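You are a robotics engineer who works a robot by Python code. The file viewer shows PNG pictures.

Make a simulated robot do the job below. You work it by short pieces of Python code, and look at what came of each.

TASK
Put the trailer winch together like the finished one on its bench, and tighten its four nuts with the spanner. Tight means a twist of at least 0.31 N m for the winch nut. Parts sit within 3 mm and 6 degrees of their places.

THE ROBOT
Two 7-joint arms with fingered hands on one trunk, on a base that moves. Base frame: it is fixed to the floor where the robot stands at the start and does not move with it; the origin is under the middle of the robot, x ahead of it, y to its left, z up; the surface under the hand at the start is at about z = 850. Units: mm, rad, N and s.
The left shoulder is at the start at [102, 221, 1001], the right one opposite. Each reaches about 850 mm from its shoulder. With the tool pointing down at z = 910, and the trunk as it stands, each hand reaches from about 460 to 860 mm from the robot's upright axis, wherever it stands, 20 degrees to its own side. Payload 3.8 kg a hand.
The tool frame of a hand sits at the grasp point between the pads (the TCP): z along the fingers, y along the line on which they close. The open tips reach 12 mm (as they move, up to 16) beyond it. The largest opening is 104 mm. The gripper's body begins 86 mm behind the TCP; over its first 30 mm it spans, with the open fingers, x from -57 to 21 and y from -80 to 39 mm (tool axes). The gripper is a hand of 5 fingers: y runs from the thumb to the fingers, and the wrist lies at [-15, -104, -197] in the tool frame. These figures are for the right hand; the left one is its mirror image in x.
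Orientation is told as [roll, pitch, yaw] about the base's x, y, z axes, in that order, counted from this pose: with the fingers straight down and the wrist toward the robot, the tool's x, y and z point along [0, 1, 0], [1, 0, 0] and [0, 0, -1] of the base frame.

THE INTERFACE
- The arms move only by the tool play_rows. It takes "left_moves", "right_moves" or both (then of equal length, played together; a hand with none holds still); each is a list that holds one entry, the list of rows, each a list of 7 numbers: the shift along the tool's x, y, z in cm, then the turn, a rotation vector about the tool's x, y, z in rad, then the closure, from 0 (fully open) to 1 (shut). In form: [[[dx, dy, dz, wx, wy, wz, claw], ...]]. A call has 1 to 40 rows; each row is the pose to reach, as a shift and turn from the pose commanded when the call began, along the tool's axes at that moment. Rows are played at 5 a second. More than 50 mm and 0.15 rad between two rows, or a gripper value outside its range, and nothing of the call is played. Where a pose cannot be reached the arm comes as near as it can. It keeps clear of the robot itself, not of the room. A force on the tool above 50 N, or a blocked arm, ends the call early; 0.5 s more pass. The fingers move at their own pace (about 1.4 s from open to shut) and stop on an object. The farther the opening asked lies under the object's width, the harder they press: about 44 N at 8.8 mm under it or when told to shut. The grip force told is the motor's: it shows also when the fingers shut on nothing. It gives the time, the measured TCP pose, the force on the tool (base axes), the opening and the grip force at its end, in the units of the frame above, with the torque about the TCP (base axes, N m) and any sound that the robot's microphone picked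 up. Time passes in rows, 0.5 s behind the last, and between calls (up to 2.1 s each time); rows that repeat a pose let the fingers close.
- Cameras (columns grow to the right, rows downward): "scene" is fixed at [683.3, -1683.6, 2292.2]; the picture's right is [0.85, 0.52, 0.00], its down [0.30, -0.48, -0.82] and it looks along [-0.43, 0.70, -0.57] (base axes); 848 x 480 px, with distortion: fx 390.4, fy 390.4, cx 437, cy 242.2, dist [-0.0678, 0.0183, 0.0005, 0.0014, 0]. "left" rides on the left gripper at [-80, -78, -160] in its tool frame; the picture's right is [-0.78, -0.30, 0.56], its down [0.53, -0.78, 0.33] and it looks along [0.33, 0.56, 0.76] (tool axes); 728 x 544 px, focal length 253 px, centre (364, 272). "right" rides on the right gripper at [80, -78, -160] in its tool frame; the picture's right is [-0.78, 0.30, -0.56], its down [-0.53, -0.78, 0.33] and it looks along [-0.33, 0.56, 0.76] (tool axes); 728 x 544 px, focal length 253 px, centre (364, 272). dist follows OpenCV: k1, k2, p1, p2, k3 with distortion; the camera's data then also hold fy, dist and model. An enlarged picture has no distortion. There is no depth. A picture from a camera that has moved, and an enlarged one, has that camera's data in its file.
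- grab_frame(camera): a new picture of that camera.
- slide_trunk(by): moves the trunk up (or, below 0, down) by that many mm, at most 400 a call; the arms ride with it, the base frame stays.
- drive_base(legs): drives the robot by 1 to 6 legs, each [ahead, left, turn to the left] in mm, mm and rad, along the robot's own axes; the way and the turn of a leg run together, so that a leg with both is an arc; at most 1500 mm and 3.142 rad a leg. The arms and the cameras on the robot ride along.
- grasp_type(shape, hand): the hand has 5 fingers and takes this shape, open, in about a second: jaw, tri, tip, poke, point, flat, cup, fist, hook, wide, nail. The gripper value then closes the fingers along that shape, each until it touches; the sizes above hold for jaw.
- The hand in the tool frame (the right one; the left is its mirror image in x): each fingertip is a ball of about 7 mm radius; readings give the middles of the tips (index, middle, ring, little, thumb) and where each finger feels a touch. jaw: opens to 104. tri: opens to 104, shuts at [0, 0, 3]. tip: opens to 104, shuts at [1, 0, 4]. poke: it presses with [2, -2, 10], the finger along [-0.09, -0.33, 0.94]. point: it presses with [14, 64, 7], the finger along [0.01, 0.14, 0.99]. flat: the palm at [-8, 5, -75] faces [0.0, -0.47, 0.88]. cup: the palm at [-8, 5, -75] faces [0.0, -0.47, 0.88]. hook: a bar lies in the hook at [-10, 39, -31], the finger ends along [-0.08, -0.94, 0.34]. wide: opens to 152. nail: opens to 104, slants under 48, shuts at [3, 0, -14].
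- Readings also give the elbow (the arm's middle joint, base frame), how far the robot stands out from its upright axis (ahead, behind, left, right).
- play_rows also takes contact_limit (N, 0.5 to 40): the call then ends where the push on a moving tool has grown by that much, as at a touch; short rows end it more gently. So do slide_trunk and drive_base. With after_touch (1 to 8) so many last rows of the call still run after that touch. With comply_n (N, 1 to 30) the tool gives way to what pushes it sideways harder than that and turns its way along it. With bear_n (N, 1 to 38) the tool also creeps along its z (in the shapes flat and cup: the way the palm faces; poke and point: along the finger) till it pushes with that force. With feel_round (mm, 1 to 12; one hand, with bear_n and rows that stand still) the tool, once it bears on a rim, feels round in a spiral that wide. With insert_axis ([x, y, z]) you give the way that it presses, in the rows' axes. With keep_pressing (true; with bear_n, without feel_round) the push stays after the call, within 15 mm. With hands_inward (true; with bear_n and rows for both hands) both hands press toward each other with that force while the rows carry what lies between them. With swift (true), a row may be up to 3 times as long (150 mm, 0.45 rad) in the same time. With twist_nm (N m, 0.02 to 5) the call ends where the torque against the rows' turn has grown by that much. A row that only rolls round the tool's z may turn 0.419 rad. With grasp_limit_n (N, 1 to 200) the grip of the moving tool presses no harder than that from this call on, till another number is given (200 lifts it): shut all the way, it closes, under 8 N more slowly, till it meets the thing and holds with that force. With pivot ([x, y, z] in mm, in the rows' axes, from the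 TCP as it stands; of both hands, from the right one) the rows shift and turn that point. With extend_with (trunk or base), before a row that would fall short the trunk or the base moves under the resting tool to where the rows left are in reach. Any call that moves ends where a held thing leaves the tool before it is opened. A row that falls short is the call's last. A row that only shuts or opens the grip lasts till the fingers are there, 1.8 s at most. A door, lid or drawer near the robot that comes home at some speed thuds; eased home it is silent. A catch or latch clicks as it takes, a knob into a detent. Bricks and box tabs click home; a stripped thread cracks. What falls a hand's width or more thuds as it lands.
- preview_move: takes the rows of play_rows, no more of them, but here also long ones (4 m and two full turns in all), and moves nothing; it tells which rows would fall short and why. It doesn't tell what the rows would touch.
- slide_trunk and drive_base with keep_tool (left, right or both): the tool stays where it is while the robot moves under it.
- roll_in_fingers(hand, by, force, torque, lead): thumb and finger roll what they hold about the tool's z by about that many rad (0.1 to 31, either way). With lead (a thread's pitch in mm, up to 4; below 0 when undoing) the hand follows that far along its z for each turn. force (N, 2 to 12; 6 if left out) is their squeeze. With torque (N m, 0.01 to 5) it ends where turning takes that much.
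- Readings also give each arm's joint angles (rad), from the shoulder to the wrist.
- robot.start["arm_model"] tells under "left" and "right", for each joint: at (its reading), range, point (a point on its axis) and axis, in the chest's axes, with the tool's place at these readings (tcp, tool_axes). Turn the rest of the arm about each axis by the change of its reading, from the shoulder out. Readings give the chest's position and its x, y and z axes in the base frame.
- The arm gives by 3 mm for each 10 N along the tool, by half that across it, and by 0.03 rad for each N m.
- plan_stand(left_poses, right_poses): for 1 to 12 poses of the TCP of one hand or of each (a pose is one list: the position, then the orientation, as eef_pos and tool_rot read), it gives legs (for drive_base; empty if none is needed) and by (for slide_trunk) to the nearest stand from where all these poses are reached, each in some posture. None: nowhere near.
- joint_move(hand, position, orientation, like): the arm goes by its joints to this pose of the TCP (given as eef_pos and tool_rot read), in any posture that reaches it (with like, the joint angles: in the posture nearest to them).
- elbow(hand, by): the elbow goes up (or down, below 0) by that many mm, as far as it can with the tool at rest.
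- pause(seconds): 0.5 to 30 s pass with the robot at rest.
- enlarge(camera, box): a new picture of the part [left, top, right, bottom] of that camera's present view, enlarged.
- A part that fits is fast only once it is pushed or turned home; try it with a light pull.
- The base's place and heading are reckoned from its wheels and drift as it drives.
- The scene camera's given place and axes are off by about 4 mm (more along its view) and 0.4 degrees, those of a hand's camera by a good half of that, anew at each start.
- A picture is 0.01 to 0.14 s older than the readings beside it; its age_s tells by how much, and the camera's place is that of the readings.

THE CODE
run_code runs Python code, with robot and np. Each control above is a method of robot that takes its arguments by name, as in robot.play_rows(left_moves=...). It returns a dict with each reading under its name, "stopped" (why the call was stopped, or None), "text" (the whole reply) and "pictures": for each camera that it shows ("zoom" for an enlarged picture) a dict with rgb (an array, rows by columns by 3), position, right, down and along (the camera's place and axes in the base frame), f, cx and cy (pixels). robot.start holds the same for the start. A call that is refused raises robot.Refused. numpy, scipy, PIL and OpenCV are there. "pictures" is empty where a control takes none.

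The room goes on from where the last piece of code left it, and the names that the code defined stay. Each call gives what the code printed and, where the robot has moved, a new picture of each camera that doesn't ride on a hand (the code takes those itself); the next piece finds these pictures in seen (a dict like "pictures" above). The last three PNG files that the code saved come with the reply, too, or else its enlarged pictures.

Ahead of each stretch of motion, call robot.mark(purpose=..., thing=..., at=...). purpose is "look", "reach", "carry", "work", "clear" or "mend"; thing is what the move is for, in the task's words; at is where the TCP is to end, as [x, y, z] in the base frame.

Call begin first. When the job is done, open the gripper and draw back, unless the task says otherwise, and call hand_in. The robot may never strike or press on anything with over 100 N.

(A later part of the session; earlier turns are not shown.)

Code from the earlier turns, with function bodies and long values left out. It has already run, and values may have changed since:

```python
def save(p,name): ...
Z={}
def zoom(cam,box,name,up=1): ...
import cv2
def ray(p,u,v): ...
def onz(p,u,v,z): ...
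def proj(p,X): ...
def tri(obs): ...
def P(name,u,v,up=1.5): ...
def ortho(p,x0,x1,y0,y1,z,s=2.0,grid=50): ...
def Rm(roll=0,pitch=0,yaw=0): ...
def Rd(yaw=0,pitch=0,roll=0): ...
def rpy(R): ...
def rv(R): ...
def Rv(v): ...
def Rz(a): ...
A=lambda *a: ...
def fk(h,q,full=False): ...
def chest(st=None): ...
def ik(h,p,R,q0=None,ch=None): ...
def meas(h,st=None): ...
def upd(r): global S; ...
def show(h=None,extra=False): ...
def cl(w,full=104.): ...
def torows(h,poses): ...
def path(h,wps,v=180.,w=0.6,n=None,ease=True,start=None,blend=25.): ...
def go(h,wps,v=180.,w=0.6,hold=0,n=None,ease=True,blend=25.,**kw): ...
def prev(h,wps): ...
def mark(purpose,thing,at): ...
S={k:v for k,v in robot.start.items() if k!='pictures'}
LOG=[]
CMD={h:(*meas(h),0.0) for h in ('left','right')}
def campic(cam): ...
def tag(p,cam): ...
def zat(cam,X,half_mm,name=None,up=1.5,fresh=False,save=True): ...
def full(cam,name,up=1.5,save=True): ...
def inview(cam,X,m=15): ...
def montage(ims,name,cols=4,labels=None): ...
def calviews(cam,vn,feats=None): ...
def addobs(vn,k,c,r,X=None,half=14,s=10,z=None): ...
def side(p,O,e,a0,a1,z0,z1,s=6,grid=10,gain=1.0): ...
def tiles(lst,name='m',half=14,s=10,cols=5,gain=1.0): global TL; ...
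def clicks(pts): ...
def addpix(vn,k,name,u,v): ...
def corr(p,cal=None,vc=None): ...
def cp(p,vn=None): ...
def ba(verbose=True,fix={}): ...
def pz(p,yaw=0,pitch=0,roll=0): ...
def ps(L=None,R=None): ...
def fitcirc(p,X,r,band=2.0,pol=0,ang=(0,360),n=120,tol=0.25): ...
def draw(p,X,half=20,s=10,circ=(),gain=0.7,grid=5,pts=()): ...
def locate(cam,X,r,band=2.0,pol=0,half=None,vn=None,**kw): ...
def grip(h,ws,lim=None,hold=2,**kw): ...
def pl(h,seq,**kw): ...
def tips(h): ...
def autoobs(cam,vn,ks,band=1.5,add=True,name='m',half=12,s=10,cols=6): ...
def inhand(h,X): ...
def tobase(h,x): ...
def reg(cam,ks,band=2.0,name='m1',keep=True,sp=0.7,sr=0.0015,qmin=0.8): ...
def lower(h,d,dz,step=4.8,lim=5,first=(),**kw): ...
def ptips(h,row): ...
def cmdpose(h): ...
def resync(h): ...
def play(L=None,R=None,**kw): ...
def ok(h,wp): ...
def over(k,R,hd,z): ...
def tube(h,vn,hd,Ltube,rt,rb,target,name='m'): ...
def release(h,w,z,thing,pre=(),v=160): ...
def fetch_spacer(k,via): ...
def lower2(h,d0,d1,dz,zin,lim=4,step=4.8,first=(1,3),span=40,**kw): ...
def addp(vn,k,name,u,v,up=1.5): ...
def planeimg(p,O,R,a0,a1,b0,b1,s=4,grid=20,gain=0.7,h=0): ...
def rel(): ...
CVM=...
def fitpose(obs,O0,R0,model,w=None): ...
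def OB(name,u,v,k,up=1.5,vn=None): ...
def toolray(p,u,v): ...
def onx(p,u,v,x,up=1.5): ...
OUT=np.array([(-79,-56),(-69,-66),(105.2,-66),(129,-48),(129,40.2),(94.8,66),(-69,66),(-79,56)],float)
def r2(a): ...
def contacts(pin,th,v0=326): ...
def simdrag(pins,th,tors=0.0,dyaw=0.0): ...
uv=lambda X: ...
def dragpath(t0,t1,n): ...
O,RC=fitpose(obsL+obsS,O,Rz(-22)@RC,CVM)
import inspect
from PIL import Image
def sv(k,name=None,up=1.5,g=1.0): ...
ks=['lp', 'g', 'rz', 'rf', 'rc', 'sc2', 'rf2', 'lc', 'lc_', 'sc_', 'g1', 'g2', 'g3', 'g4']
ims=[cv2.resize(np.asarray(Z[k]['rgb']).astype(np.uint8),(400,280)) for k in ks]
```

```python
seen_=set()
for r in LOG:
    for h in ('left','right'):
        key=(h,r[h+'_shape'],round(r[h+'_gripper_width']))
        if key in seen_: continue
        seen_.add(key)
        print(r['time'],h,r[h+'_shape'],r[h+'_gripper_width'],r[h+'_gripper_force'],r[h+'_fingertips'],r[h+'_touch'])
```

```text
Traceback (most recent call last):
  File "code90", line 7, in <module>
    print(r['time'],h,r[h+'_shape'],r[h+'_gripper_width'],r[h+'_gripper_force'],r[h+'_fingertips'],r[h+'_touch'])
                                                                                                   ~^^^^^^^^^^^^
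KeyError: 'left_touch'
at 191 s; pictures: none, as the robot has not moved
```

```python
seen_=set()
for r in LOG:
    for h in ('left','right'):
        key=(h,r.get(h+'_shape'),round(r[h+'_gripper_width']))
        if key in seen_: continue
        seen_.add(key)
        print(r['time'],h,r.get(h+'_shape'),r[h+'_gripper_width'],r[h+'_gripper_force'],r.get(h+'_fingertips'),r.get(h+'_touch'))
```

```text
7], [43.3, 56.9, -18.4], [-0.3, -58.7, 1.9]] None
2.5 right jaw 103.4 0.1 [[6.7, 57.6, 2.2], [-10.5, 59.0, 4.0], [-27.8, 59.2, 0.7], [-42.8, 57.5, -19.3], [0.1, -58.6, 2.0]] None
5.5 right tri 102.0 0.1 [[8.5, 58.6, 3.2], [-8.7, 58.6, 4.1], [-24.7, -7.5, -50.3], [-35.7, -9.4, -55.1], [0.1, -58.6, 2.0]] None
6.4 left tri 102.0 0.1 [[-8.5, 57.5, 2.5], [8.8, 58.6, 4.4], [25.0, -7.1, -50.2], [35.9, -8.3, -55.1], [-0.3, -58.7, 1.9]] None
10.2 left tri 53.7 0.1 [[-8.0, 33.4, 3.7], [8.8, 33.8, 3.1], [24.8, -7.7, -54.6], [35.6, -8.2, -62.4], [0.8, -35.2, 2.7]] None
13.9 left tri 0.0 43.3 [[-9.0, 2.2, 3.9], [8.8, 0.6, 2.0], [25.2, -7.3, -57.8], [37.4, -7.8, -63.9], [0.2, -1.6, 0.6]] None
16.8 left tri 42.6 0.1 [[-8.4, 28.7, 3.9], [9.2, 28.9, 4.0], [23.8, -7.3, -54.9], [36.0, -7.4, -62.3], [1.1, -31.1, 3.0]] None
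20.8 left tri 27.1 12.2 [[-9.5, 20.1, 3.5], [8.2, 21.0, 3.6], [25.1, -6.5, -63.4], [35.7, -7.0, -69.1], [0.2, -19.7, 2.9]] [[-6.1, 16.2, 3.8], [6.0, 17.1, 4.1], None, None, [-0.3, -13.7, 2.7]]
22.5 left tri 24.1 15.3 [[-9.5, 20.1, 3.5], [9.1, 23.2, 3.5], [25.7, -5.0, -65.6], [36.3, -4.7, -70.1], [-1.0, -17.9, 3.3]] [[-5.9, 16.9, 3.7], [5.9, 18.3, 3.9], None, None, [0.3, -13.8, 2.8]]
30.3 left tri 18.5 18.1 [[-6.2, 9.4, 0.5], [8.9, 13.1, 1.2], [25.7, -5.0, -65.6], [36.3, -4.7, -70.1], [-1.5, -7.2, 0.2]] [[-3.1, 6.4, 1.5], [5.2, 9.0, 1.8], None, None, [0.8, -2.1, 0.1]]
33.9 left tri 45.0 0.2 [[-9.0, 29.2, 3.1], [8.7, 29.9, 3.9], [26.0, -6.4, -54.5], [35.3, -7.4, -62.0], [1.1, -30.6, 2.8]] None
37.8 left tri 42.0 0.1 [[-9.7, 27.9, 4.3], [9.2, 27.4, 4.0], [26.0, -6.4, -54.5], [35.3, -7.4, -62.0], [-0.7, -28.6, 3.1]] None
37.8 right tri 84.8 0.0 [[9.1, 49.3, 4.3], [-9.4, 49.4, 3.9], [-25.3, -7.9, -54.5], [-36.2, -7.7, -61.8], [-0.6, -49.8, 2.5]] None
42.5 right tri 51.3 11.1 [[8.7, 34.9, 4.0], [-9.0, 33.7, 4.3], [-25.3, -5.0, -64.7], [-36.9, -5.5, -70.5], [0.5, -32.9, 2.4]] [[8.2, 29.5, 3.9], [-6.7, 28.9, 4.2], None, None, [0.2, -27.5, 3.0]]
45.8 right tri 50.0 15.1 [[9.4, 34.1, 3.9], [-8.5, 32.2, 4.1], [-25.4, -4.5, -66.0], [-36.9, -5.5, -70.5], [-0.2, -32.5, 2.6]] [[7.9, 30.0, 4.0], [-7.0, 29.0, 4.0], None, None, [-0.6, -27.6, 3.1]]
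53.4 right tri 67.5 0.0 [[8.5, 41.4, 3.3], [-9.0, 41.4, 4.7], [-25.5, -7.7, -54.5], [-36.2, -7.7, -61.7], [-0.1, -42.0, 2.9]] None
55.8 left tri 38.8 0.0 [[-9.0, 26.6, 3.6], [10.2, 26.1, 3.8], [26.0, -6.4, -54.5], [35.3, -7.4, -62.0], [-0.1, -26.6, 2.6]] None
55.8 right tri 33.5 0.0 [[8.1, 23.7, 4.0], [-9.5, 22.8, 3.9], [-25.5, -7.7, -54.5], [-36.2, -7.7, -61.7], [0.6, -22.9, 1.8]] None
59.6 left tri 25.7 10.9 [[-8.9, 19.0, 3.2], [8.8, 19.5, 3.3], [25.6, -5.2, -64.8], [37.9, -4.8, -69.9], [-0.7, -17.5, 2.9]] [[-4.2, 14.6, 3.5], [6.1, 15.3, 3.6], None, None, [0.6, -12.1, 3.0]]
60.8 left tri 17.4 0.0 [[-8.7, 15.6, 4.4], [9.1, 16.9, 3.9], [25.4, -6.9, -56.3], [36.3, -7.9, -62.0], [-0.8, -18.1, 2.6]] None
61.7 left nail 91.7 0.0 [[-1.4, 58.2, 2.0], [8.9, -4.1, -44.7], [25.4, -6.9, -56.3], [36.3, -7.9, -62.0], [-0.6, -58.2, 2.0]] None
73.1 left nail 39.4 0.0 [[-1.7, 26.2, -14.4], [9.1, -3.4, -46.7], [24.3, -7.1, -54.0], [36.3, -7.9, -62.0], [-1.6, -26.7, -14.9]] None
75.5 left nail 31.8 11.1 [[-2.8, 18.2, -16.0], [9.3, -3.0, -50.8], [25.3, -7.1, -58.0], [35.7, -8.3, -63.8], [-2.6, -20.1, -17.1]] [[-0.6, 14.4, -15.0], None, None, None, [-0.4, -13.4, -12.3]]
77.1 left nail 25.9 0.1 [[-3.4, 20.8, -14.0], [9.3, -3.7, -47.5], [25.1, -7.6, -54.7], [36.1, -7.7, -62.8], [-2.0, -20.4, -15.6]] None
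78.3 left nail 37.8 0.0 [[-1.5, 26.5, -13.8], [9.3, -3.7, -47.5], [25.1, -7.6, -54.7], [36.1, -7.7, -62.8], [-0.9, -27.2, -16.2]] None
81.3 left nail 23.8 8.1 [[-3.7, 18.6, -14.6], [9.5, -3.2, -52.3], [24.6, -7.3, -58.4], [36.5, -8.3, -65.0], [-1.7, -20.7, -15.5]] [[-3.3, 13.7, -12.4], None, None, None, [-2.6, -14.3, -13.8]]
82.7 left nail 23.0 7.4 [[-3.7, 18.6, -14.6], [8.8, -1.8, -58.5], [26.1, -4.6, -64.5], [37.4, -6.5, -69.7], [-1.7, -20.7, -15.5]] [[-3.1, 14.6, -13.6], None, None, None, [-1.2, -14.4, -14.7]]
92.7 left nail 41.1 0.1 [[-0.7, 27.3, -13.4], [9.0, -2.5, -47.4], [25.1, -6.4, -54.9], [37.7, -8.3, -62.8], [-2.0, -28.1, -14.7]] None
96.0 right tri 6.8 10.0 [[8.6, 10.0, 4.7], [-9.7, 10.8, 3.7], [-25.2, -7.6, -57.2], [-36.1, -7.9, -64.2], [0.1, -11.8, 3.8]] [[4.6, 7.5, 3.7], [-5.2, 7.6, 4.4], None, None, [-0.3, -4.6, 2.7]]
106.3 right tri 27.6 0.1 [[8.6, 20.7, 3.9], [-9.2, 20.5, 4.4], [-24.5, -6.6, -56.0], [-36.5, -9.6, -62.7], [-0.2, -22.9, 3.2]] None
113.2 right tri 12.2 10.0 [[8.4, 11.2, 2.6], [-9.1, 10.7, 2.6], [-24.7, -7.6, -63.7], [-36.3, -7.6, -68.0], [1.7, -11.7, 1.9]] [[4.9, 8.7, 3.3], [-5.2, 8.0, 3.0], None, None, [0.6, -5.5, 1.8]]
123.8 right tri 29.3 0.2 [[8.6, 20.9, 4.1], [-9.3, 20.3, 3.9], [-24.6, -7.5, -57.3], [-37.2, -8.3, -63.1], [0.4, -21.9, 2.9]] None
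131.1 right tri 10.6 9.8 [[8.6, 12.5, 4.6], [-8.8, 8.2, 2.6], [-25.7, -6.0, -63.2], [-35.0, -6.8, -69.0], [0.0, -10.1, 2.3]] [[6.3, 7.9, 4.2], [-5.1, 6.4, 3.6], None, None, [-0.7, -5.4, 1.4]]
134.2 right tri 10.2 10.3 [[9.1, 13.5, 3.3], [-8.8, 9.0, 3.2], [-25.0, -4.1, -65.3], [-37.0, -5.2, -70.3], [0.0, -10.1, 2.3]] [[6.7, 9.3, 4.2], [-4.7, 6.0, 2.6], None, None, [1.3, -4.8, 1.8]]
139.4 right tri 8.7 9.8 [[8.0, 11.9, 4.3], [-8.8, 7.8, 2.9], [-25.0, -4.1, -65.3], [-37.0, -5.2, -70.3], [-0.5, -11.7, 2.6]] [[5.2, 8.7, 4.2], [-4.2, 6.7, 6.1], None, None, [1.6, -5.0, 1.7]]
144.9 left wide 147.5 0.0 [[-6.1, 82.1, -13.9], [10.6, 77.7, -11.4], [29.1, 78.0, -12.9], [46.9, 69.9, -30.0], [0.6, -81.8, -12.8]] None
149.0 left wide 151.9 0.0 [[-6.1, 82.1, -13.9], [11.6, 83.2, -12.7], [28.2, 83.4, -16.7], [45.0, 75.1, -35.2], [0.1, -84.5, -14.9]] None
157.5 left wide 148.7 0.0 [[-6.9, 80.3, -12.1], [11.7, 81.2, -10.0], [28.3, 80.9, -15.2], [45.2, 75.8, -36.2], [-0.4, -81.1, -13.3]] None
157.5 right tri 8.5 10.9 [[7.7, 10.8, 4.3], [-8.2, 10.3, 4.0], [-25.2, -3.6, -66.3], [-36.3, -6.6, -70.1], [0.2, -12.6, 3.6]] [[4.7, 7.5, 4.8], [-5.6, 8.2, 3.7], None, None, [-0.3, -5.9, 2.8]]
159.5 left wide 140.9 0.0 [[-6.2, 78.2, -10.0], [10.2, 78.6, -9.3], [28.3, 79.4, -12.3], [44.0, 70.9, -30.8], [-0.2, -79.1, -10.4]] [None, [15.1, 81.2, -2.0], None, None, None]
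161.9 left wide 130.1 24.5 [[-5.6, 71.6, -5.6], [11.8, 71.8, -4.8], [28.5, 71.7, -7.9], [42.8, 64.4, -25.1], [-0.2, -70.1, -5.5]] [[-6.4, 67.2, -6.5], [11.9, 68.8, -4.4], [28.3, 66.9, -6.8], None, [-0.3, -64.9, -6.6]]
163.6 left wide 98.5 23.7 [[-5.6, 60.3, 0.6], [10.4, 61.7, -0.7], [27.8, 64.4, -3.9], [42.9, 58.8, -21.0], [-0.2, -43.0, 2.7]] [[-6.0, 55.3, -0.8], [11.1, 55.5, 1.4], None, None, [5.5, -47.0, 10.8]]
165.3 left wide 145.4 0.2 [[-5.8, 79.5, -11.5], [11.6, 79.2, -11.1], [27.9, 80.3, -13.7], [44.9, 74.8, -35.4], [-0.4, -80.0, -12.3]] None
169.4 left wide 150.2 0.1 [[-6.2, 81.0, -13.1], [10.8, 81.6, -11.2], [27.5, 82.5, -15.9], [45.0, 77.2, -36.6], [0.0, -83.0, -15.5]] [None, None, None, None, [1.1, -65.9, -17.4]]
172.3 left tip 98.4 0.0 [[-1.5, 59.1, 1.9], [9.0, -3.1, -44.4], [25.9, -6.9, -52.0], [37.6, -8.8, -55.6], [-0.6, -59.3, 2.2]] None
174.8 left tip 21.7 0.0 [[-0.3, 18.1, 4.4], [9.1, -3.2, -47.1], [25.0, -6.8, -54.9], [37.5, -8.1, -61.3], [0.1, -18.7, 4.1]] None
177.3 left tip 7.3 6.3 [[-1.1, 9.2, 3.6], [7.9, -1.4, -59.5], [25.7, -5.0, -65.2], [36.8, -6.0, -70.7], [-1.4, -9.4, 2.4]] [[-0.8, 3.9, 3.3], None, None, None, [0.3, -4.0, 2.7]]
179.8 left tip 0.1 6.8 [[-0.8, 6.2, 6.0], [8.9, -2.7, -47.1], [25.4, -7.1, -55.6], [36.1, -8.2, -62.8], [-0.1, -6.7, 2.5]] None
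184.4 left tri 94.2 0.1 [[-7.3, 54.3, 4.0], [9.0, 51.5, 3.8], [24.8, -7.3, -57.9], [35.7, -8.3, -62.1], [-0.5, -56.1, 3.4]] None
186.6 left tri 46.0 0.2 [[-9.3, 29.4, 3.3], [8.9, 29.9, 3.9], [26.0, -7.1, -55.1], [36.0, -8.1, -60.9], [-0.2, -31.1, 2.8]] None
188.2 left tri 46.6 0.0 [[-9.3, 29.4, 3.3], [8.9, 29.9, 3.9], [26.0, -7.1, -55.1], [36.7, -7.1, -61.7], [-0.2, -31.1, 2.8]] None
190.7 left tri 18.8 5.2 [[-7.4, 14.9, 3.3], [9.0, 14.3, 3.4], [26.0, -4.4, -64.4], [37.1, -4.6, -69.8], [-0.5, -12.1, 2.0]] [None, [2.2, 29.5, -0.5], None, None, [-0.1, -10.8, 8.7]]
at 191 s; pictures: none, as the robot has not moved
```

```python
resync('left')
p,R,c=CMD['left']; print(p,c)
wp=[(p+A(0,0,30),R,cl(20)),(A(402,379,925),Rd(-49,0),cl(70))]
mark('mend','cover plate',wp[-1][0])
if ok('left',wp):
    go('left',wp,v=110,w=0.6,blend=12)
    upd(robot.grasp_type(shape='tip',hand='left')); CMD['left']=(CMD['left'][0],CMD['left'][1],0.0)
show('left'); tips('left')
full('left','l'); zat('scene',A(400,380,870),130,'b'); zat('left',A(400,380,868),110,'a')
```

```text
[449.2 352.4 874.4] 0.9038461538461539
left pos [402.0, 381.0, 924.5] rpy [  0.2   0.  -48.6] F [-1.0, 0.4, -0.8] T [0.0, -0.04, 0.01] w 94.5 gf 0.1 q [1.733, 1.737, -1.791, 1.963, 1.948, -0.923, -0.799]
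   | right_touch: [[5.9, 7.0, 4.2], [-4.9, 7.7, 2.7], -, -, [-0.1, -6.4, 3.6]]
left tips [[-1.5, 59.1, 2.1], [9.8, -3.3, -41.5], [25.8, -6.5, -56.6], [36.9, -7.7, -62.2], [0.3, -59.0, 1.2]]
at 197 s; pictures: scene, l.png, b.png, a.png
```

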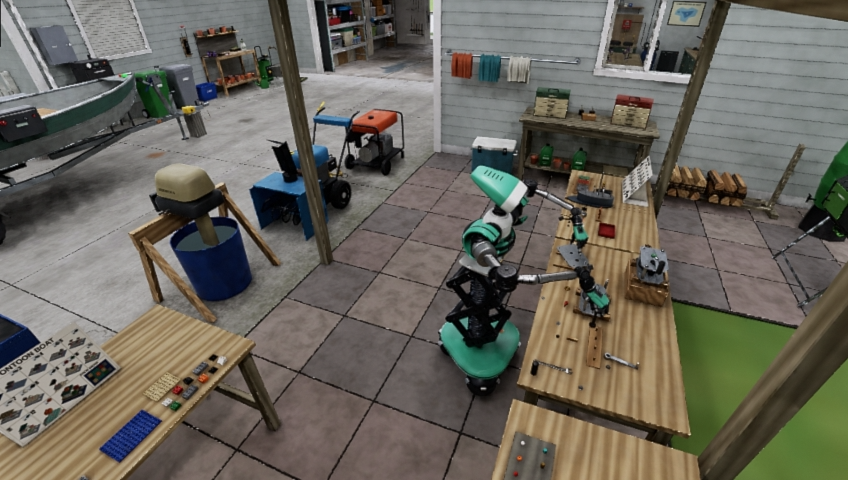

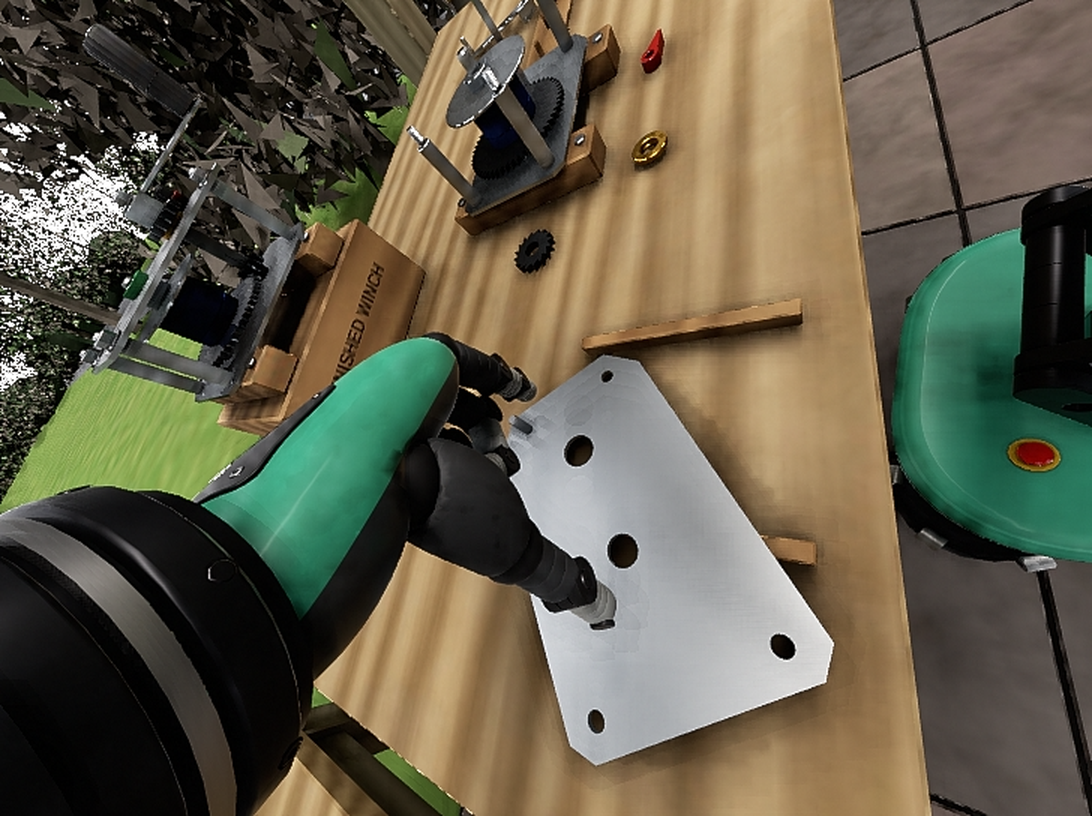

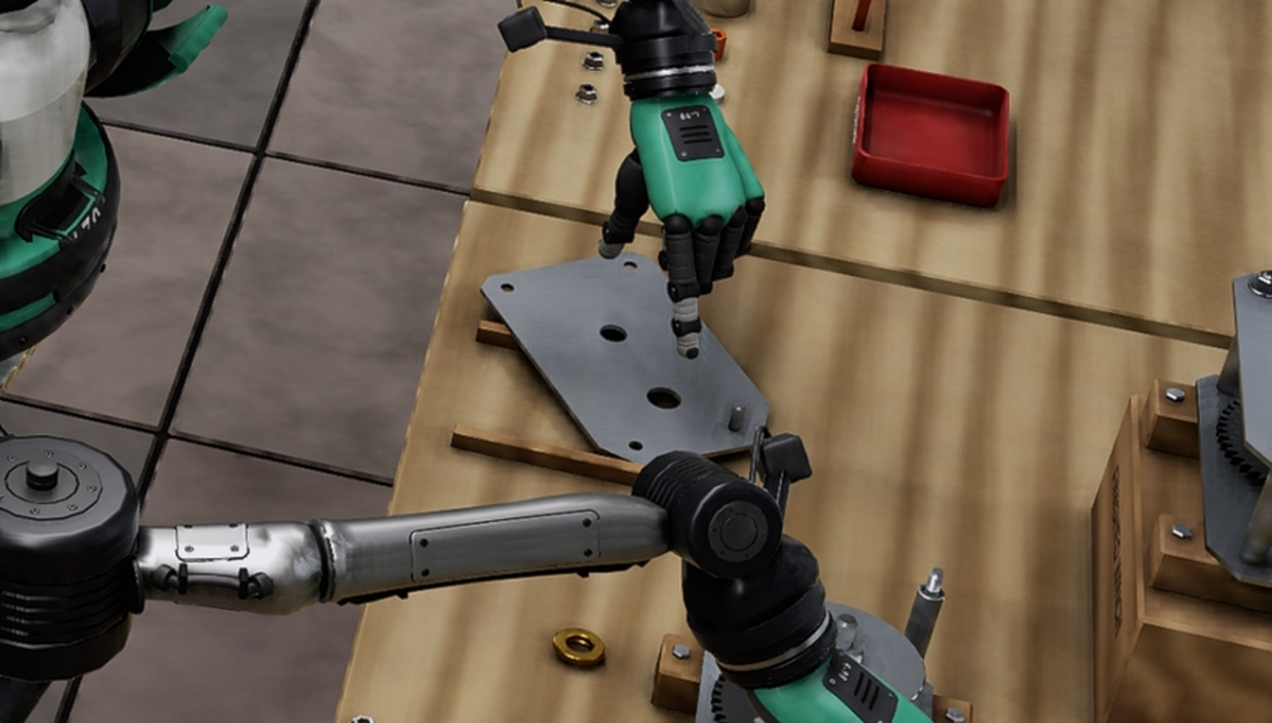

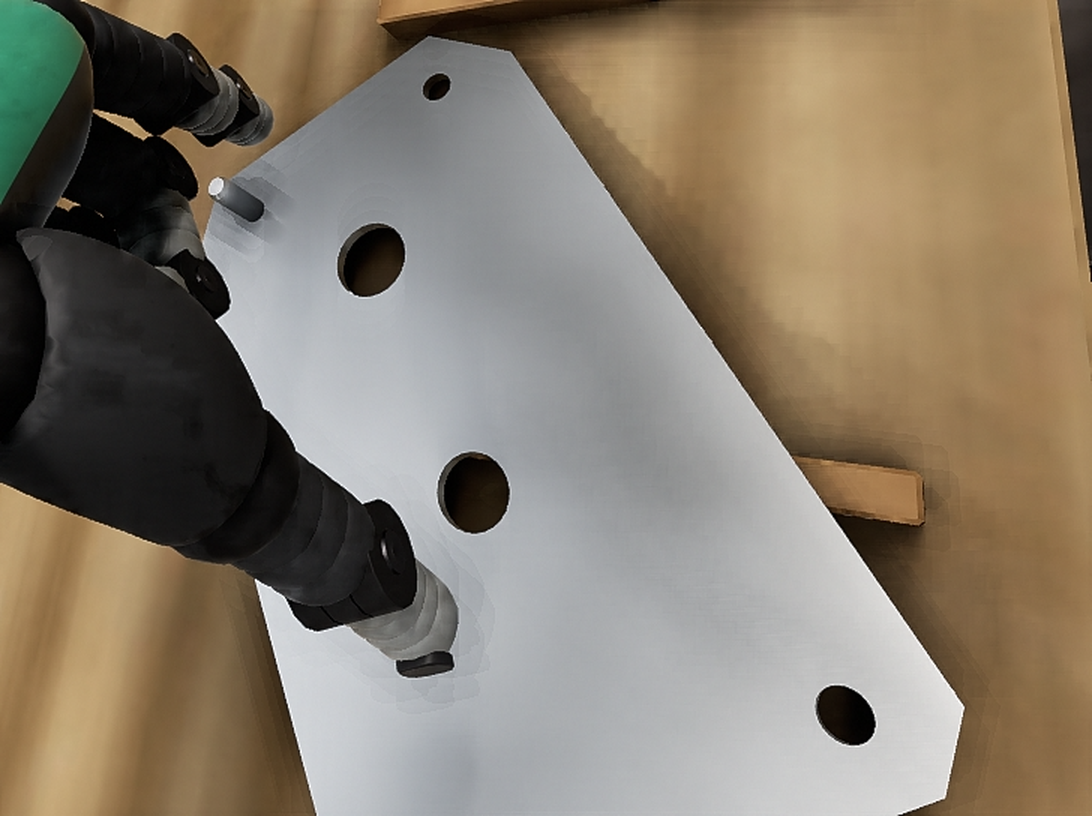

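```python
obs=[OB('a',473.5,492.5,'hX'),OB('a',371.5,260,'hP'),OB('a',436.5,86.5,'hC'),OB('a',845.5,715,'hB'),OB('a',429,36,'c2'),OB('a',511,51,'c3'),OB('a',217,187,'pin'),OB('l',596,721,'hA'),
     OB('b',613,333,'hX'),OB('b',663.5,398,'hP'),OB('b',635.5,445.5,'hC'),OB('b',507,287.5,'hB'),OB('b',630,264.5,'hA')]
O,RC=fitpose(obs,O,RC,CVM); print(O.round(1)); print(RC.round(3)); print('az',np.degrees(np.arctan2(RC[1,0],RC[0,0])))
for k in CVM: X=O+RC@A(*CVM[k]); print(k,X.round(1),uv(X).round(1))
pa=cp(Z['a']); 
for (u,v) in [(795,457),(921,474),(922,521),(834,510)]: 
    X=onz(pa,(u+.5)/1.5-.5,(v+.5)/1.5-.5,866.5); print('stick2',uv(X).round(1))
pl_=cp(Z['l'])
for (u,v) in [(583,338),(801,298),(801,313),(586,348)]: 
    X=onz(pl_,(u+.5)/1.5-.5,(v+.5)/1.5-.5,866.5); print('stick1',uv(X).round(1))
zat('left',O+RC@A(0,0,0),16,'c'); zat('left',O+RC@A(71.1,0,0),16,'d')
```

```text
fit res [0.18 0.19 0.23 0.19 0.17 0.14 0.19 0.25 0.14 0.22 0.2  0.15 0.29]
[380.5 405.3 872.6]
[[ 0.695  0.718  0.014]
 [-0.716  0.694 -0.078]
 [-0.065  0.044  0.997]]
az -45.815069631124494
hX [380.5 405.3 872.6] [445.1 333. ]
hP [429.9 354.4 868. ] [484.9 274.3]
hC [426.9 297.2 863.6] [472.1 218.6]
hA [369.8 485.2 879. ] [448.4 413.6]
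hB [300.7 418.4 874.8] [368.8 359.8]
c0 [493.8 383.2 869.3] [552.9 291.7]
c1 [499.1 340.9 865.9] [550.7 249. ]
c2 [435.7 279.6 862.1] [477.6 199.7]
c3 [406.2 284.2 862.8] [449.4 209.3]
pin [479.7 345.2 887.6] [532.4 256.7]
stick2 [376.9 315.3]
stick2 [355.3 315.6]
stick2 [355.6 324.3]
stick2 [370.1 324.7]
stick1 [495.1 184.7]
stick1 [355.2 184.7]
stick1 [355.6 194.3]
stick1 [491.2 194. ]
at 200 s; pictures: c.png, d.png
```

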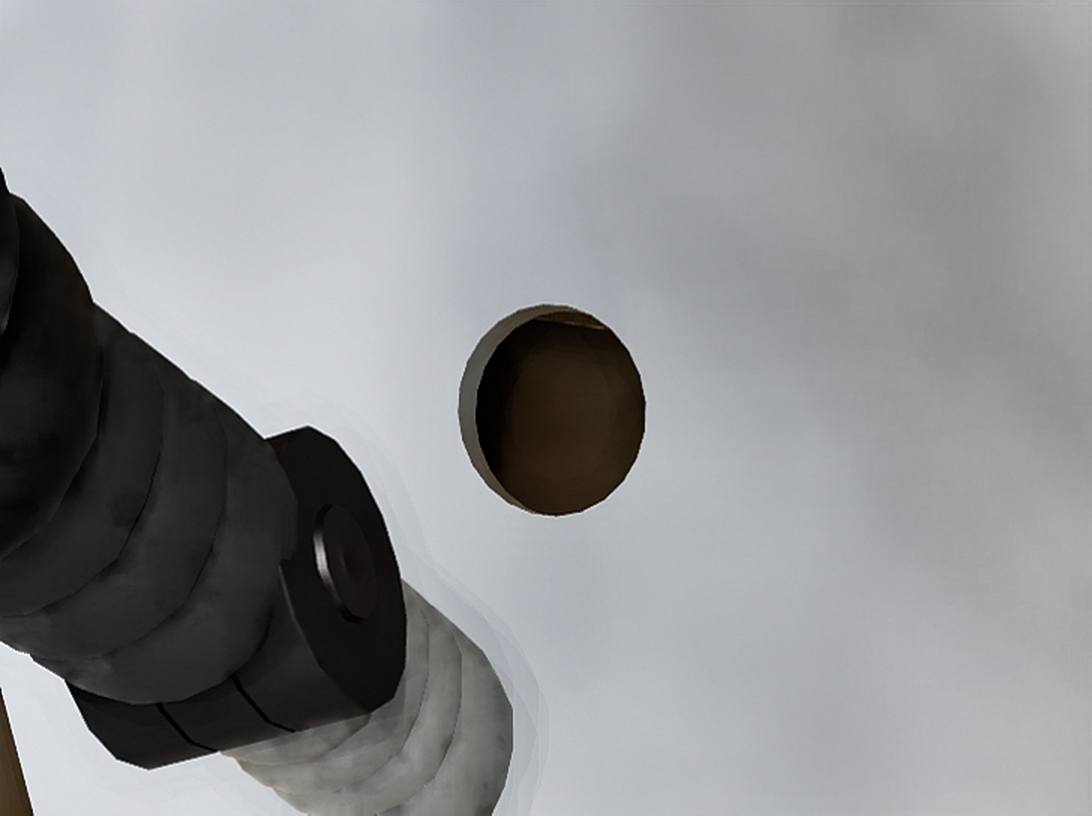

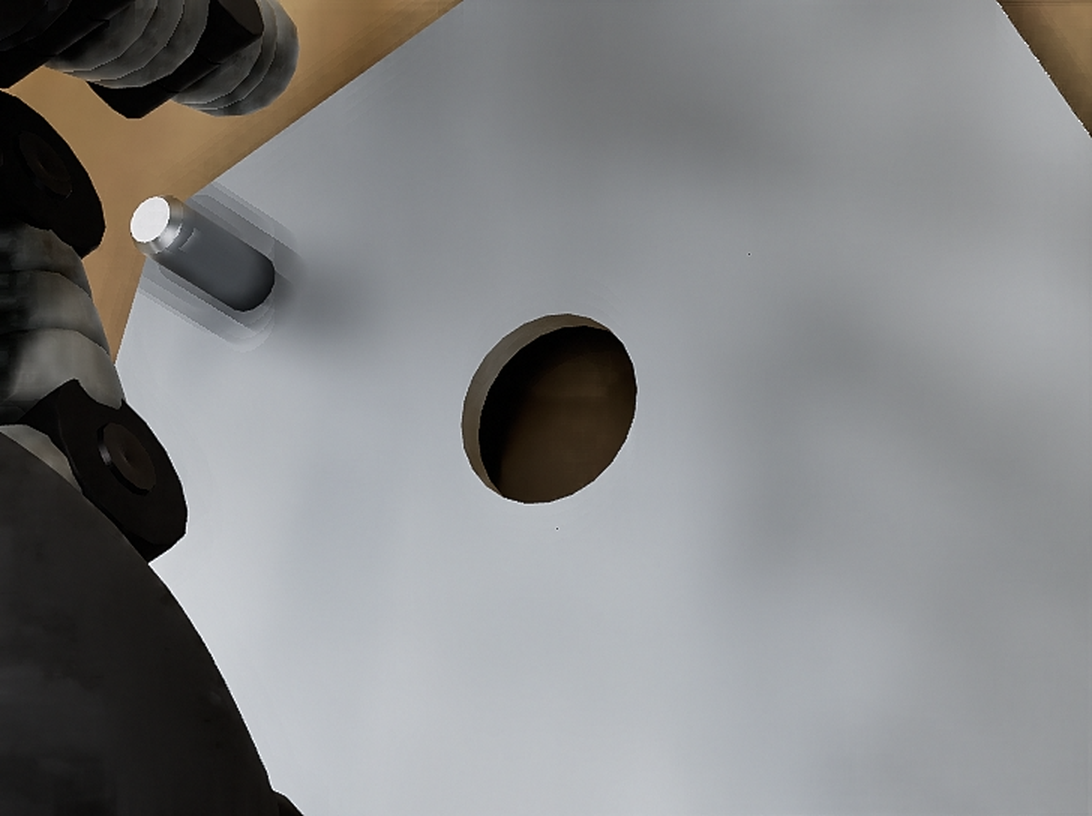

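```python
Rg=np.column_stack([RC[:,1],RC[:,0],-RC[:,2]]); print(np.linalg.det(Rg), rpy(Rg))
Ot=O-A(0,0,2.5)
pg=Ot+RC@A(35.6,0,0)
hov=pg+RC[:,2]*17
mark('mend','cover plate',pg)
wp=[(hov,Rg,cl(55))]
if ok('left',wp): go('left',wp,v=50,hold=2)
show('left'); tips('left')
zat('left',pg+A(0,0,10),50,'a')
z=cp(Z['a']); 
zat('scene',pg,60,'b')
```

```text
0.9999999999999998 [ 0.044  0.066 -0.8  ]
left pos [405.2, 378.3, 885.6] rpy [  2.3   3.7 -46.1] F [0.1, -0.4, 0.5] T [0.0, -0.03, 0.01] w 52.2 gf 0.1 q [1.658, 1.686, -1.826, 1.974, 1.798, -0.812, -0.686]
   | left_mean force: [-0.21, 0.46, -0.07]
   | right_mean force: [0.02, -0.21, -1.32]
   | right_touch: [[6.0, 6.6, 3.6], [-5.0, 8.4, 2.8], -, -, [1.4, -6.7, 3.1]]
   | left joints allow a turn about the tool's z of: [2.793, -2.967]
left tips [[-0.4, 32.4, 3.2], [9.3, -4.1, -47.3], [24.4, -7.5, -55.3], [35.7, -7.9, -62.0], [-0.1, -33.3, 2.8]]
at 202 s; pictures: scene, a.png, b.png
```

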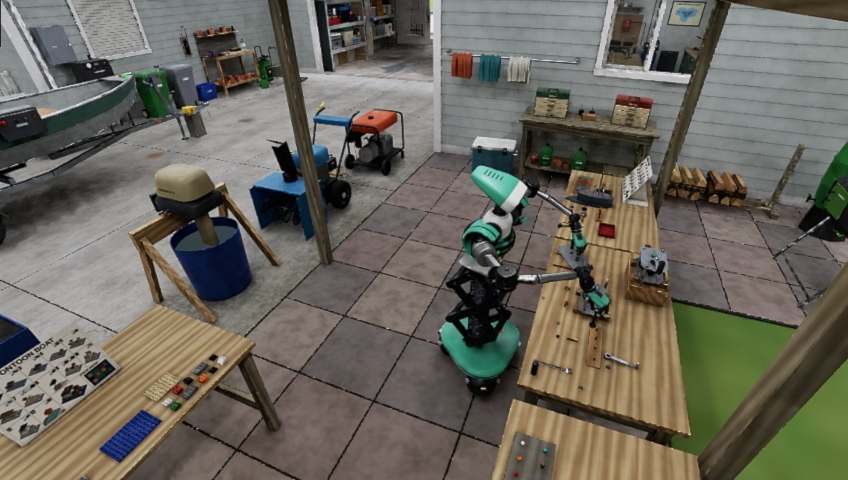

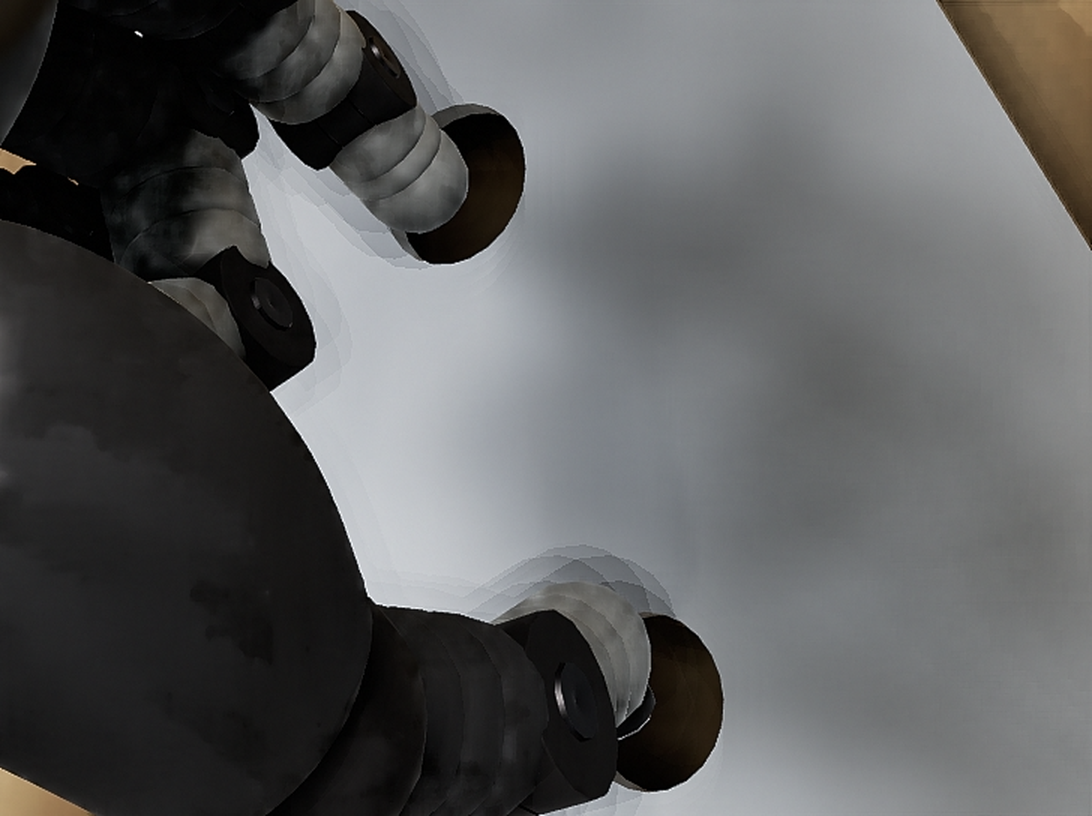

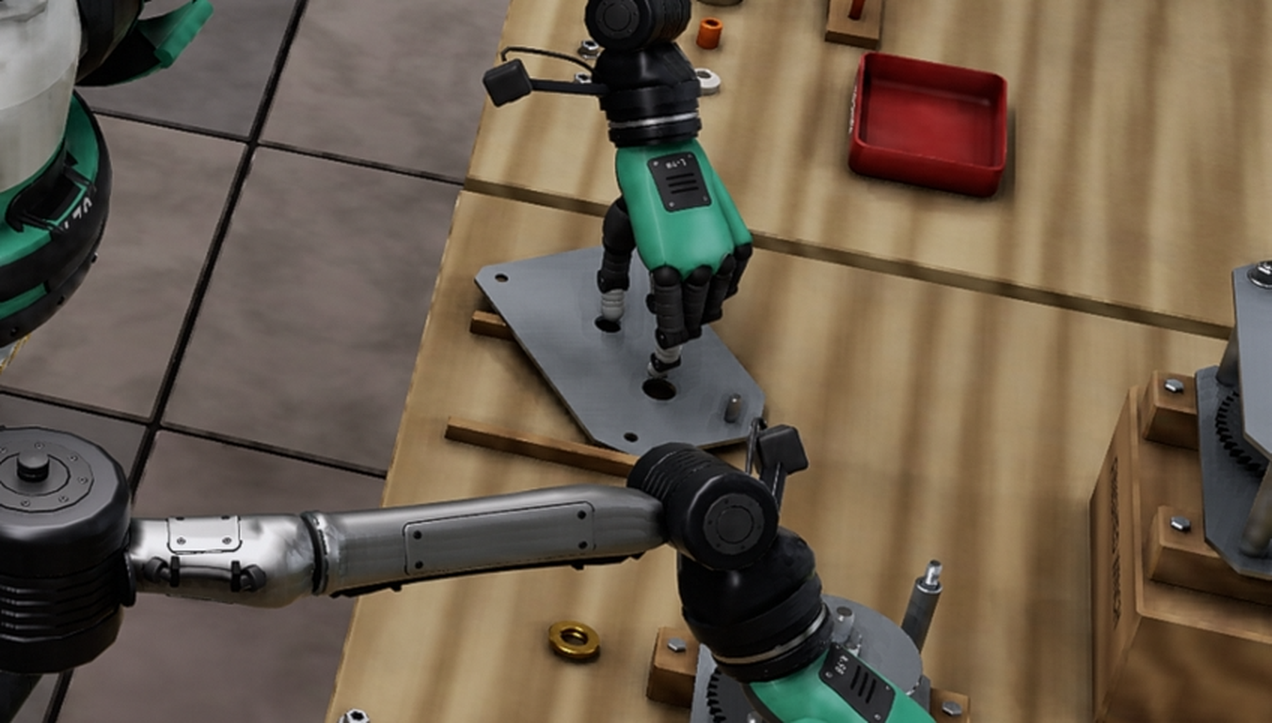

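```python
p,R=meas('left'); z=cp(Z['a'])
Rp=np.column_stack([R[:,1],-R[:,2],R[:,0]])
im=planeimg(Z['a'],p,Rp,-65,65,-30,45,s=8,grid=10); Image.fromarray(im).save('m1.png')
obs=[OB('a',465,184,'hP')]
for nm,k,r in (('X',A(0,0,0),9.15),('P',A(71.1,0,0),11.15)):
    X=O+RC@k
    C,rr,q=fitcirc(z,X,r,2.0); print(nm,C.round(1),round(rr,2),round(q,2),'tool',inhand('left',C-A(0,0,2.5)).round(1))
    Zr=Z['a']; Cr,rr,q=fitcirc(Zr,X,r,2.5); print('  raw',Cr.round(1),round(rr,2),round(q,2))
im=np.asarray(Z['a']['rgb']).astype(np.uint8).copy(); im=cv2.resize(im,None,fx=1.5,fy=1.5,interpolation=cv2.INTER_CUBIC)
for t in (S['left_fingertips'][0],S['left_fingertips'][4]):
    X=p+R@np.array(t)
    for pic,col in ((Z['a'],(255,0,0)),(z,(0,255,0))):
        u=proj(pic,X); rad=7*pic['f']/((X-np.array(pic['position']))@np.array(pic['along']))
        cv2.circle(im,(int((u[0]+.5)*1.5),int((u[1]+.5)*1.5)),int(rad*1.5),col,1)
Image.fromarray(im).save('m2.png')
```

```text
X [379.2 406.  872.6] 9.17 0.74 tool [ -0.2 -37.   17.9]
  raw [378.3 405.9 872.6] 9.26 0.76
P [428.  355.5 868. ] 10.83 0.74 tool [-0.2 33.5 18. ]
  raw [426.8 354.9 868. ] 10.67 0.76
at 202 s; pictures: m1.png, m2.png
```

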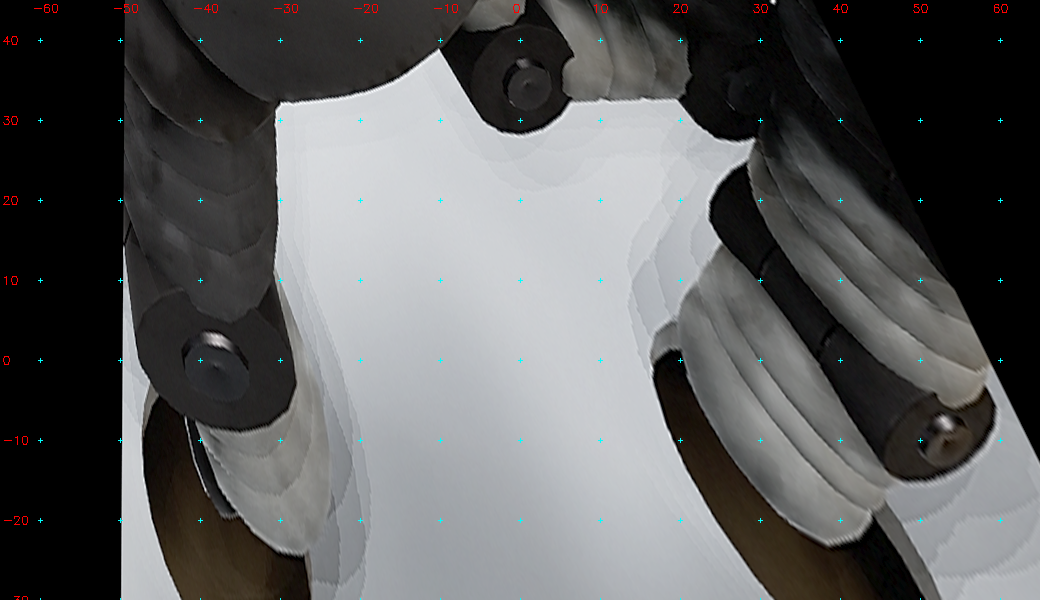

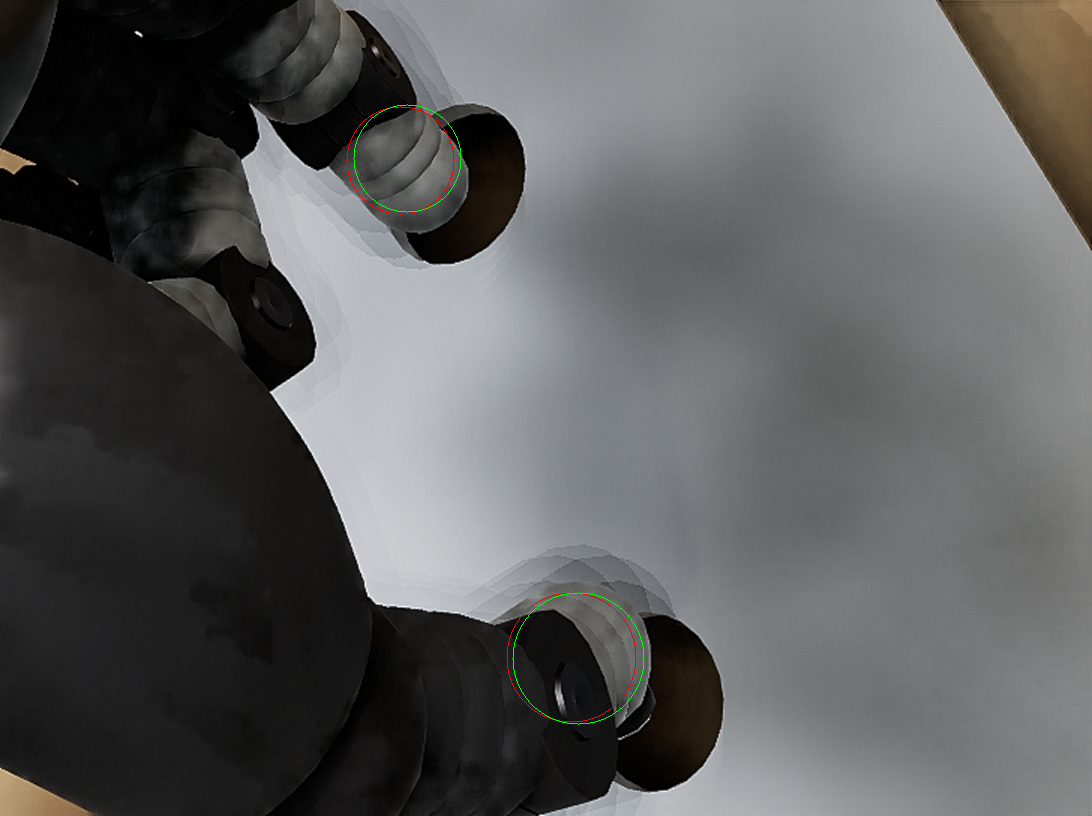

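```python
p,R,c=CMD['left']
seq=[(p+R@A(0,-1.5,dz),R,cl(w)) for dz,w in ((1,58.5),(3,58.5),(7,58.5),(11,58.5),(14,58.5),(16,55),(18,55),(19.5,55),(19.5,55))]
pl('left',seq,contact_limit=3.5)
show('left'); tips('left'); p2,R2=meas('left'); print('depth',(R.T@(p2-p)).round(1))
zat('left',pg,50,'a'); zat('scene',pg,60,'b')
```

```text
left pos [404.2, 379.9, 865.4] rpy [  2.3   3.8 -46. ] F [1.1, -0.6, 1.2] T [0.06, 0.01, -0.03] w 54.1 gf 0.2 q [1.625, 1.672, -1.852, 1.951, 1.803, -0.757, -0.717]
   | left_touch: [-, -, -, -, [0.2, -43.8, 0.1]]
   | right_touch: [[5.9, 7.0, 3.9], [-5.2, 8.0, 2.6], -, -, [0.7, -6.8, 3.0]]
   | left joints allow a turn about the tool's z of: [2.793, -2.967]
left tips [[0.5, 34.5, 3.3], [9.3, -4.1, -47.3], [24.9, -7.2, -55.4], [35.7, -7.9, -62.0], [0.2, -34.9, 3.0]]
depth [-0.8 -0.6 19.4]
at 204 s; pictures: scene, a.png, b.png
```

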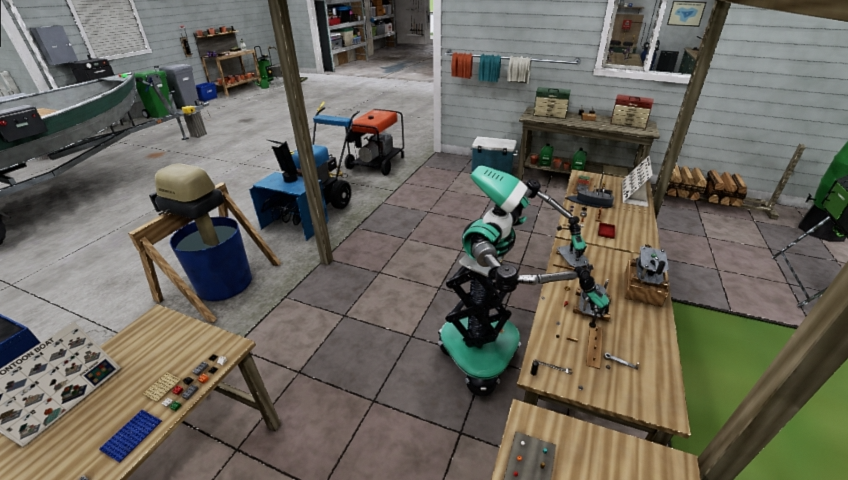

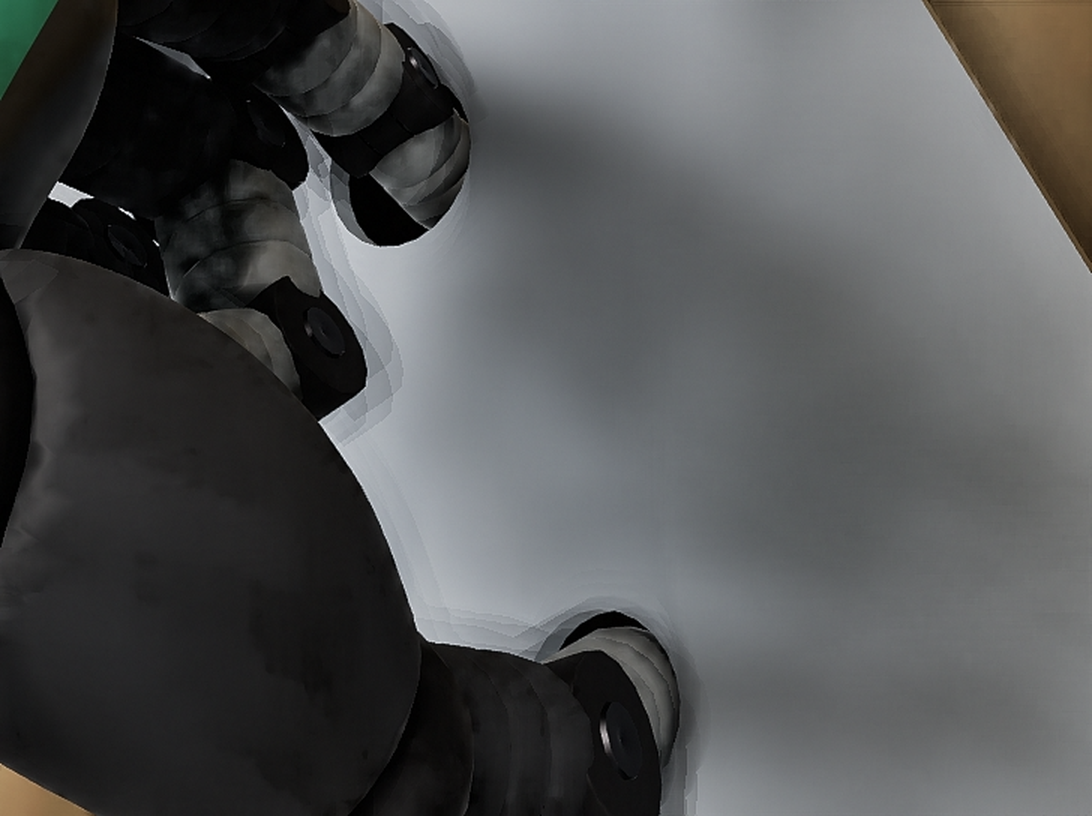

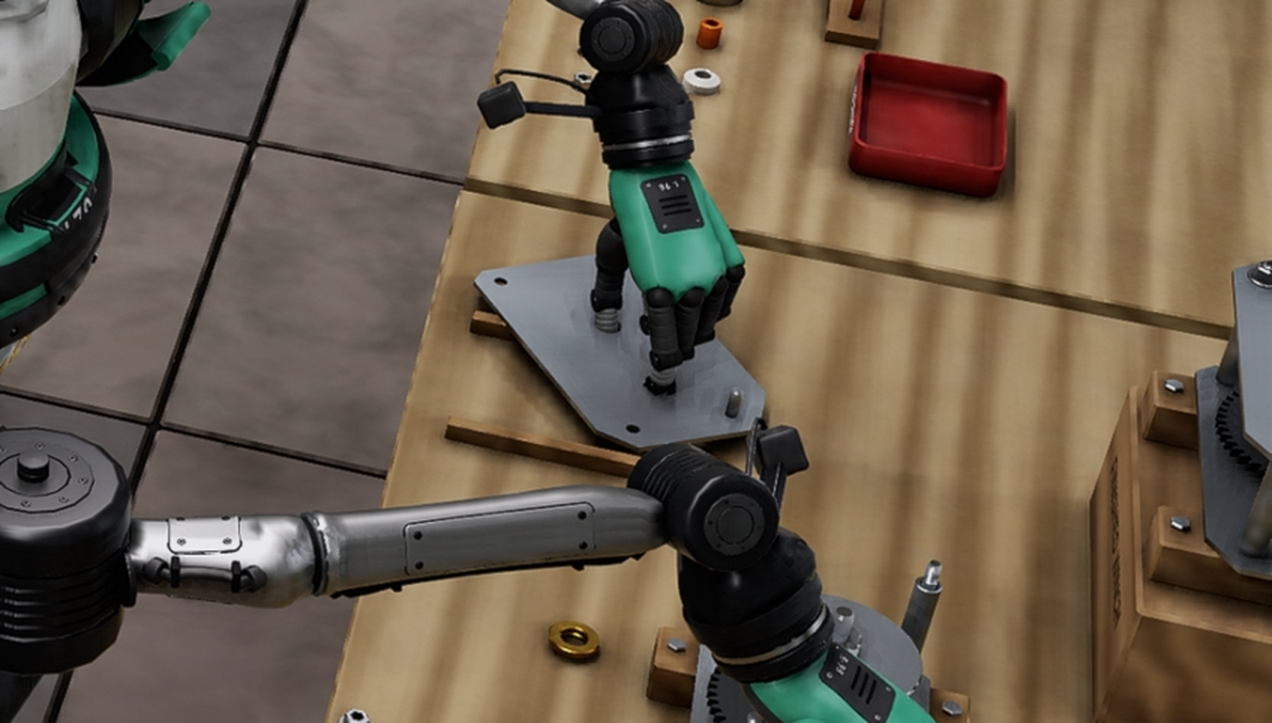

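```python
p,R,c=CMD['left']
R0=Rd(-46,0,0)
from scipy.spatial.transform import Rotation as Rot
def slerpR(Ra,Rb,f): return Ra@Rot.from_rotvec(f*Rot.from_matrix(Ra.T@Rb).as_rotvec()).as_matrix()
p1=p+A(0,0,-0.3)+R0[:,1]*0.5
seq=[(p+(p1-p)*f,slerpR(R,R0,f),cl(w)) for f,w in ((0.2,51),(0.5,51),(0.8,51),(1,51),(1,51))]
pl('left',seq,contact_limit=5,grasp_limit_n=18)
show('left'); tips('left')
p,R,c=CMD['left']
pl('left',[(p,R,1.0)]*4,grasp_limit_n=18)
show('left'); tips('left')
zat('left',pg,50,'a'); zat('scene',pg,60,'b')
```

```text
left pos [404.6, 381.6, 866.3] rpy [ -0.1   0.  -46.1] F [-0.3, 0.0, 0.4] T [0.0, 0.05, 0.03] w 51.0 gf 0.1 q [1.625, 1.681, -1.869, 1.911, 1.951, -0.735, -0.843]
   | right_touch: [[5.7, 7.0, 3.9], [-4.6, 7.9, 3.0], -, -, [-0.1, -5.9, 3.0]]
   | left joints allow a turn about the tool's z of: [2.618, -3.142]
left tips [[-0.2, 33.7, 4.1], [9.3, -4.1, -47.3], [24.8, -7.4, -55.2], [35.7, -7.9, -62.0], [-0.3, -34.8, 3.4]]
left pos [403.3, 382.4, 861.8] rpy [ -0.1   0.3 -46.2] F [-1.9, 3.9, -0.5] T [0.1, 0.07, -0.06] w 35.3 gf 18.0 q [1.621, 1.681, -1.871, 1.911, 1.946, -0.733, -0.841]
   | left_mean force: [-0.4, 1.61, -0.14]
   | left_touch: [[-0.9, 23.6, -10.6], -, -, -, [-0.4, -24.2, -1.3]]
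   | right_mean force: [0.18, -0.14, -1.48]
   | right_touch: [[5.8, 7.0, 4.1], [-4.8, 7.7, 3.0], -, -, [0.3, -6.2, 3.0]]
   | left joints allow a turn about the tool's z of: [2.618, -3.142]
left tips [[0.1, 20.3, 3.3], [9.6, -4.5, -56.1], [25.0, -7.5, -62.4], [35.8, -6.8, -69.1], [0.5, -27.3, 3.1]]
at 207 s; pictures: scene, a.png, b.png
```

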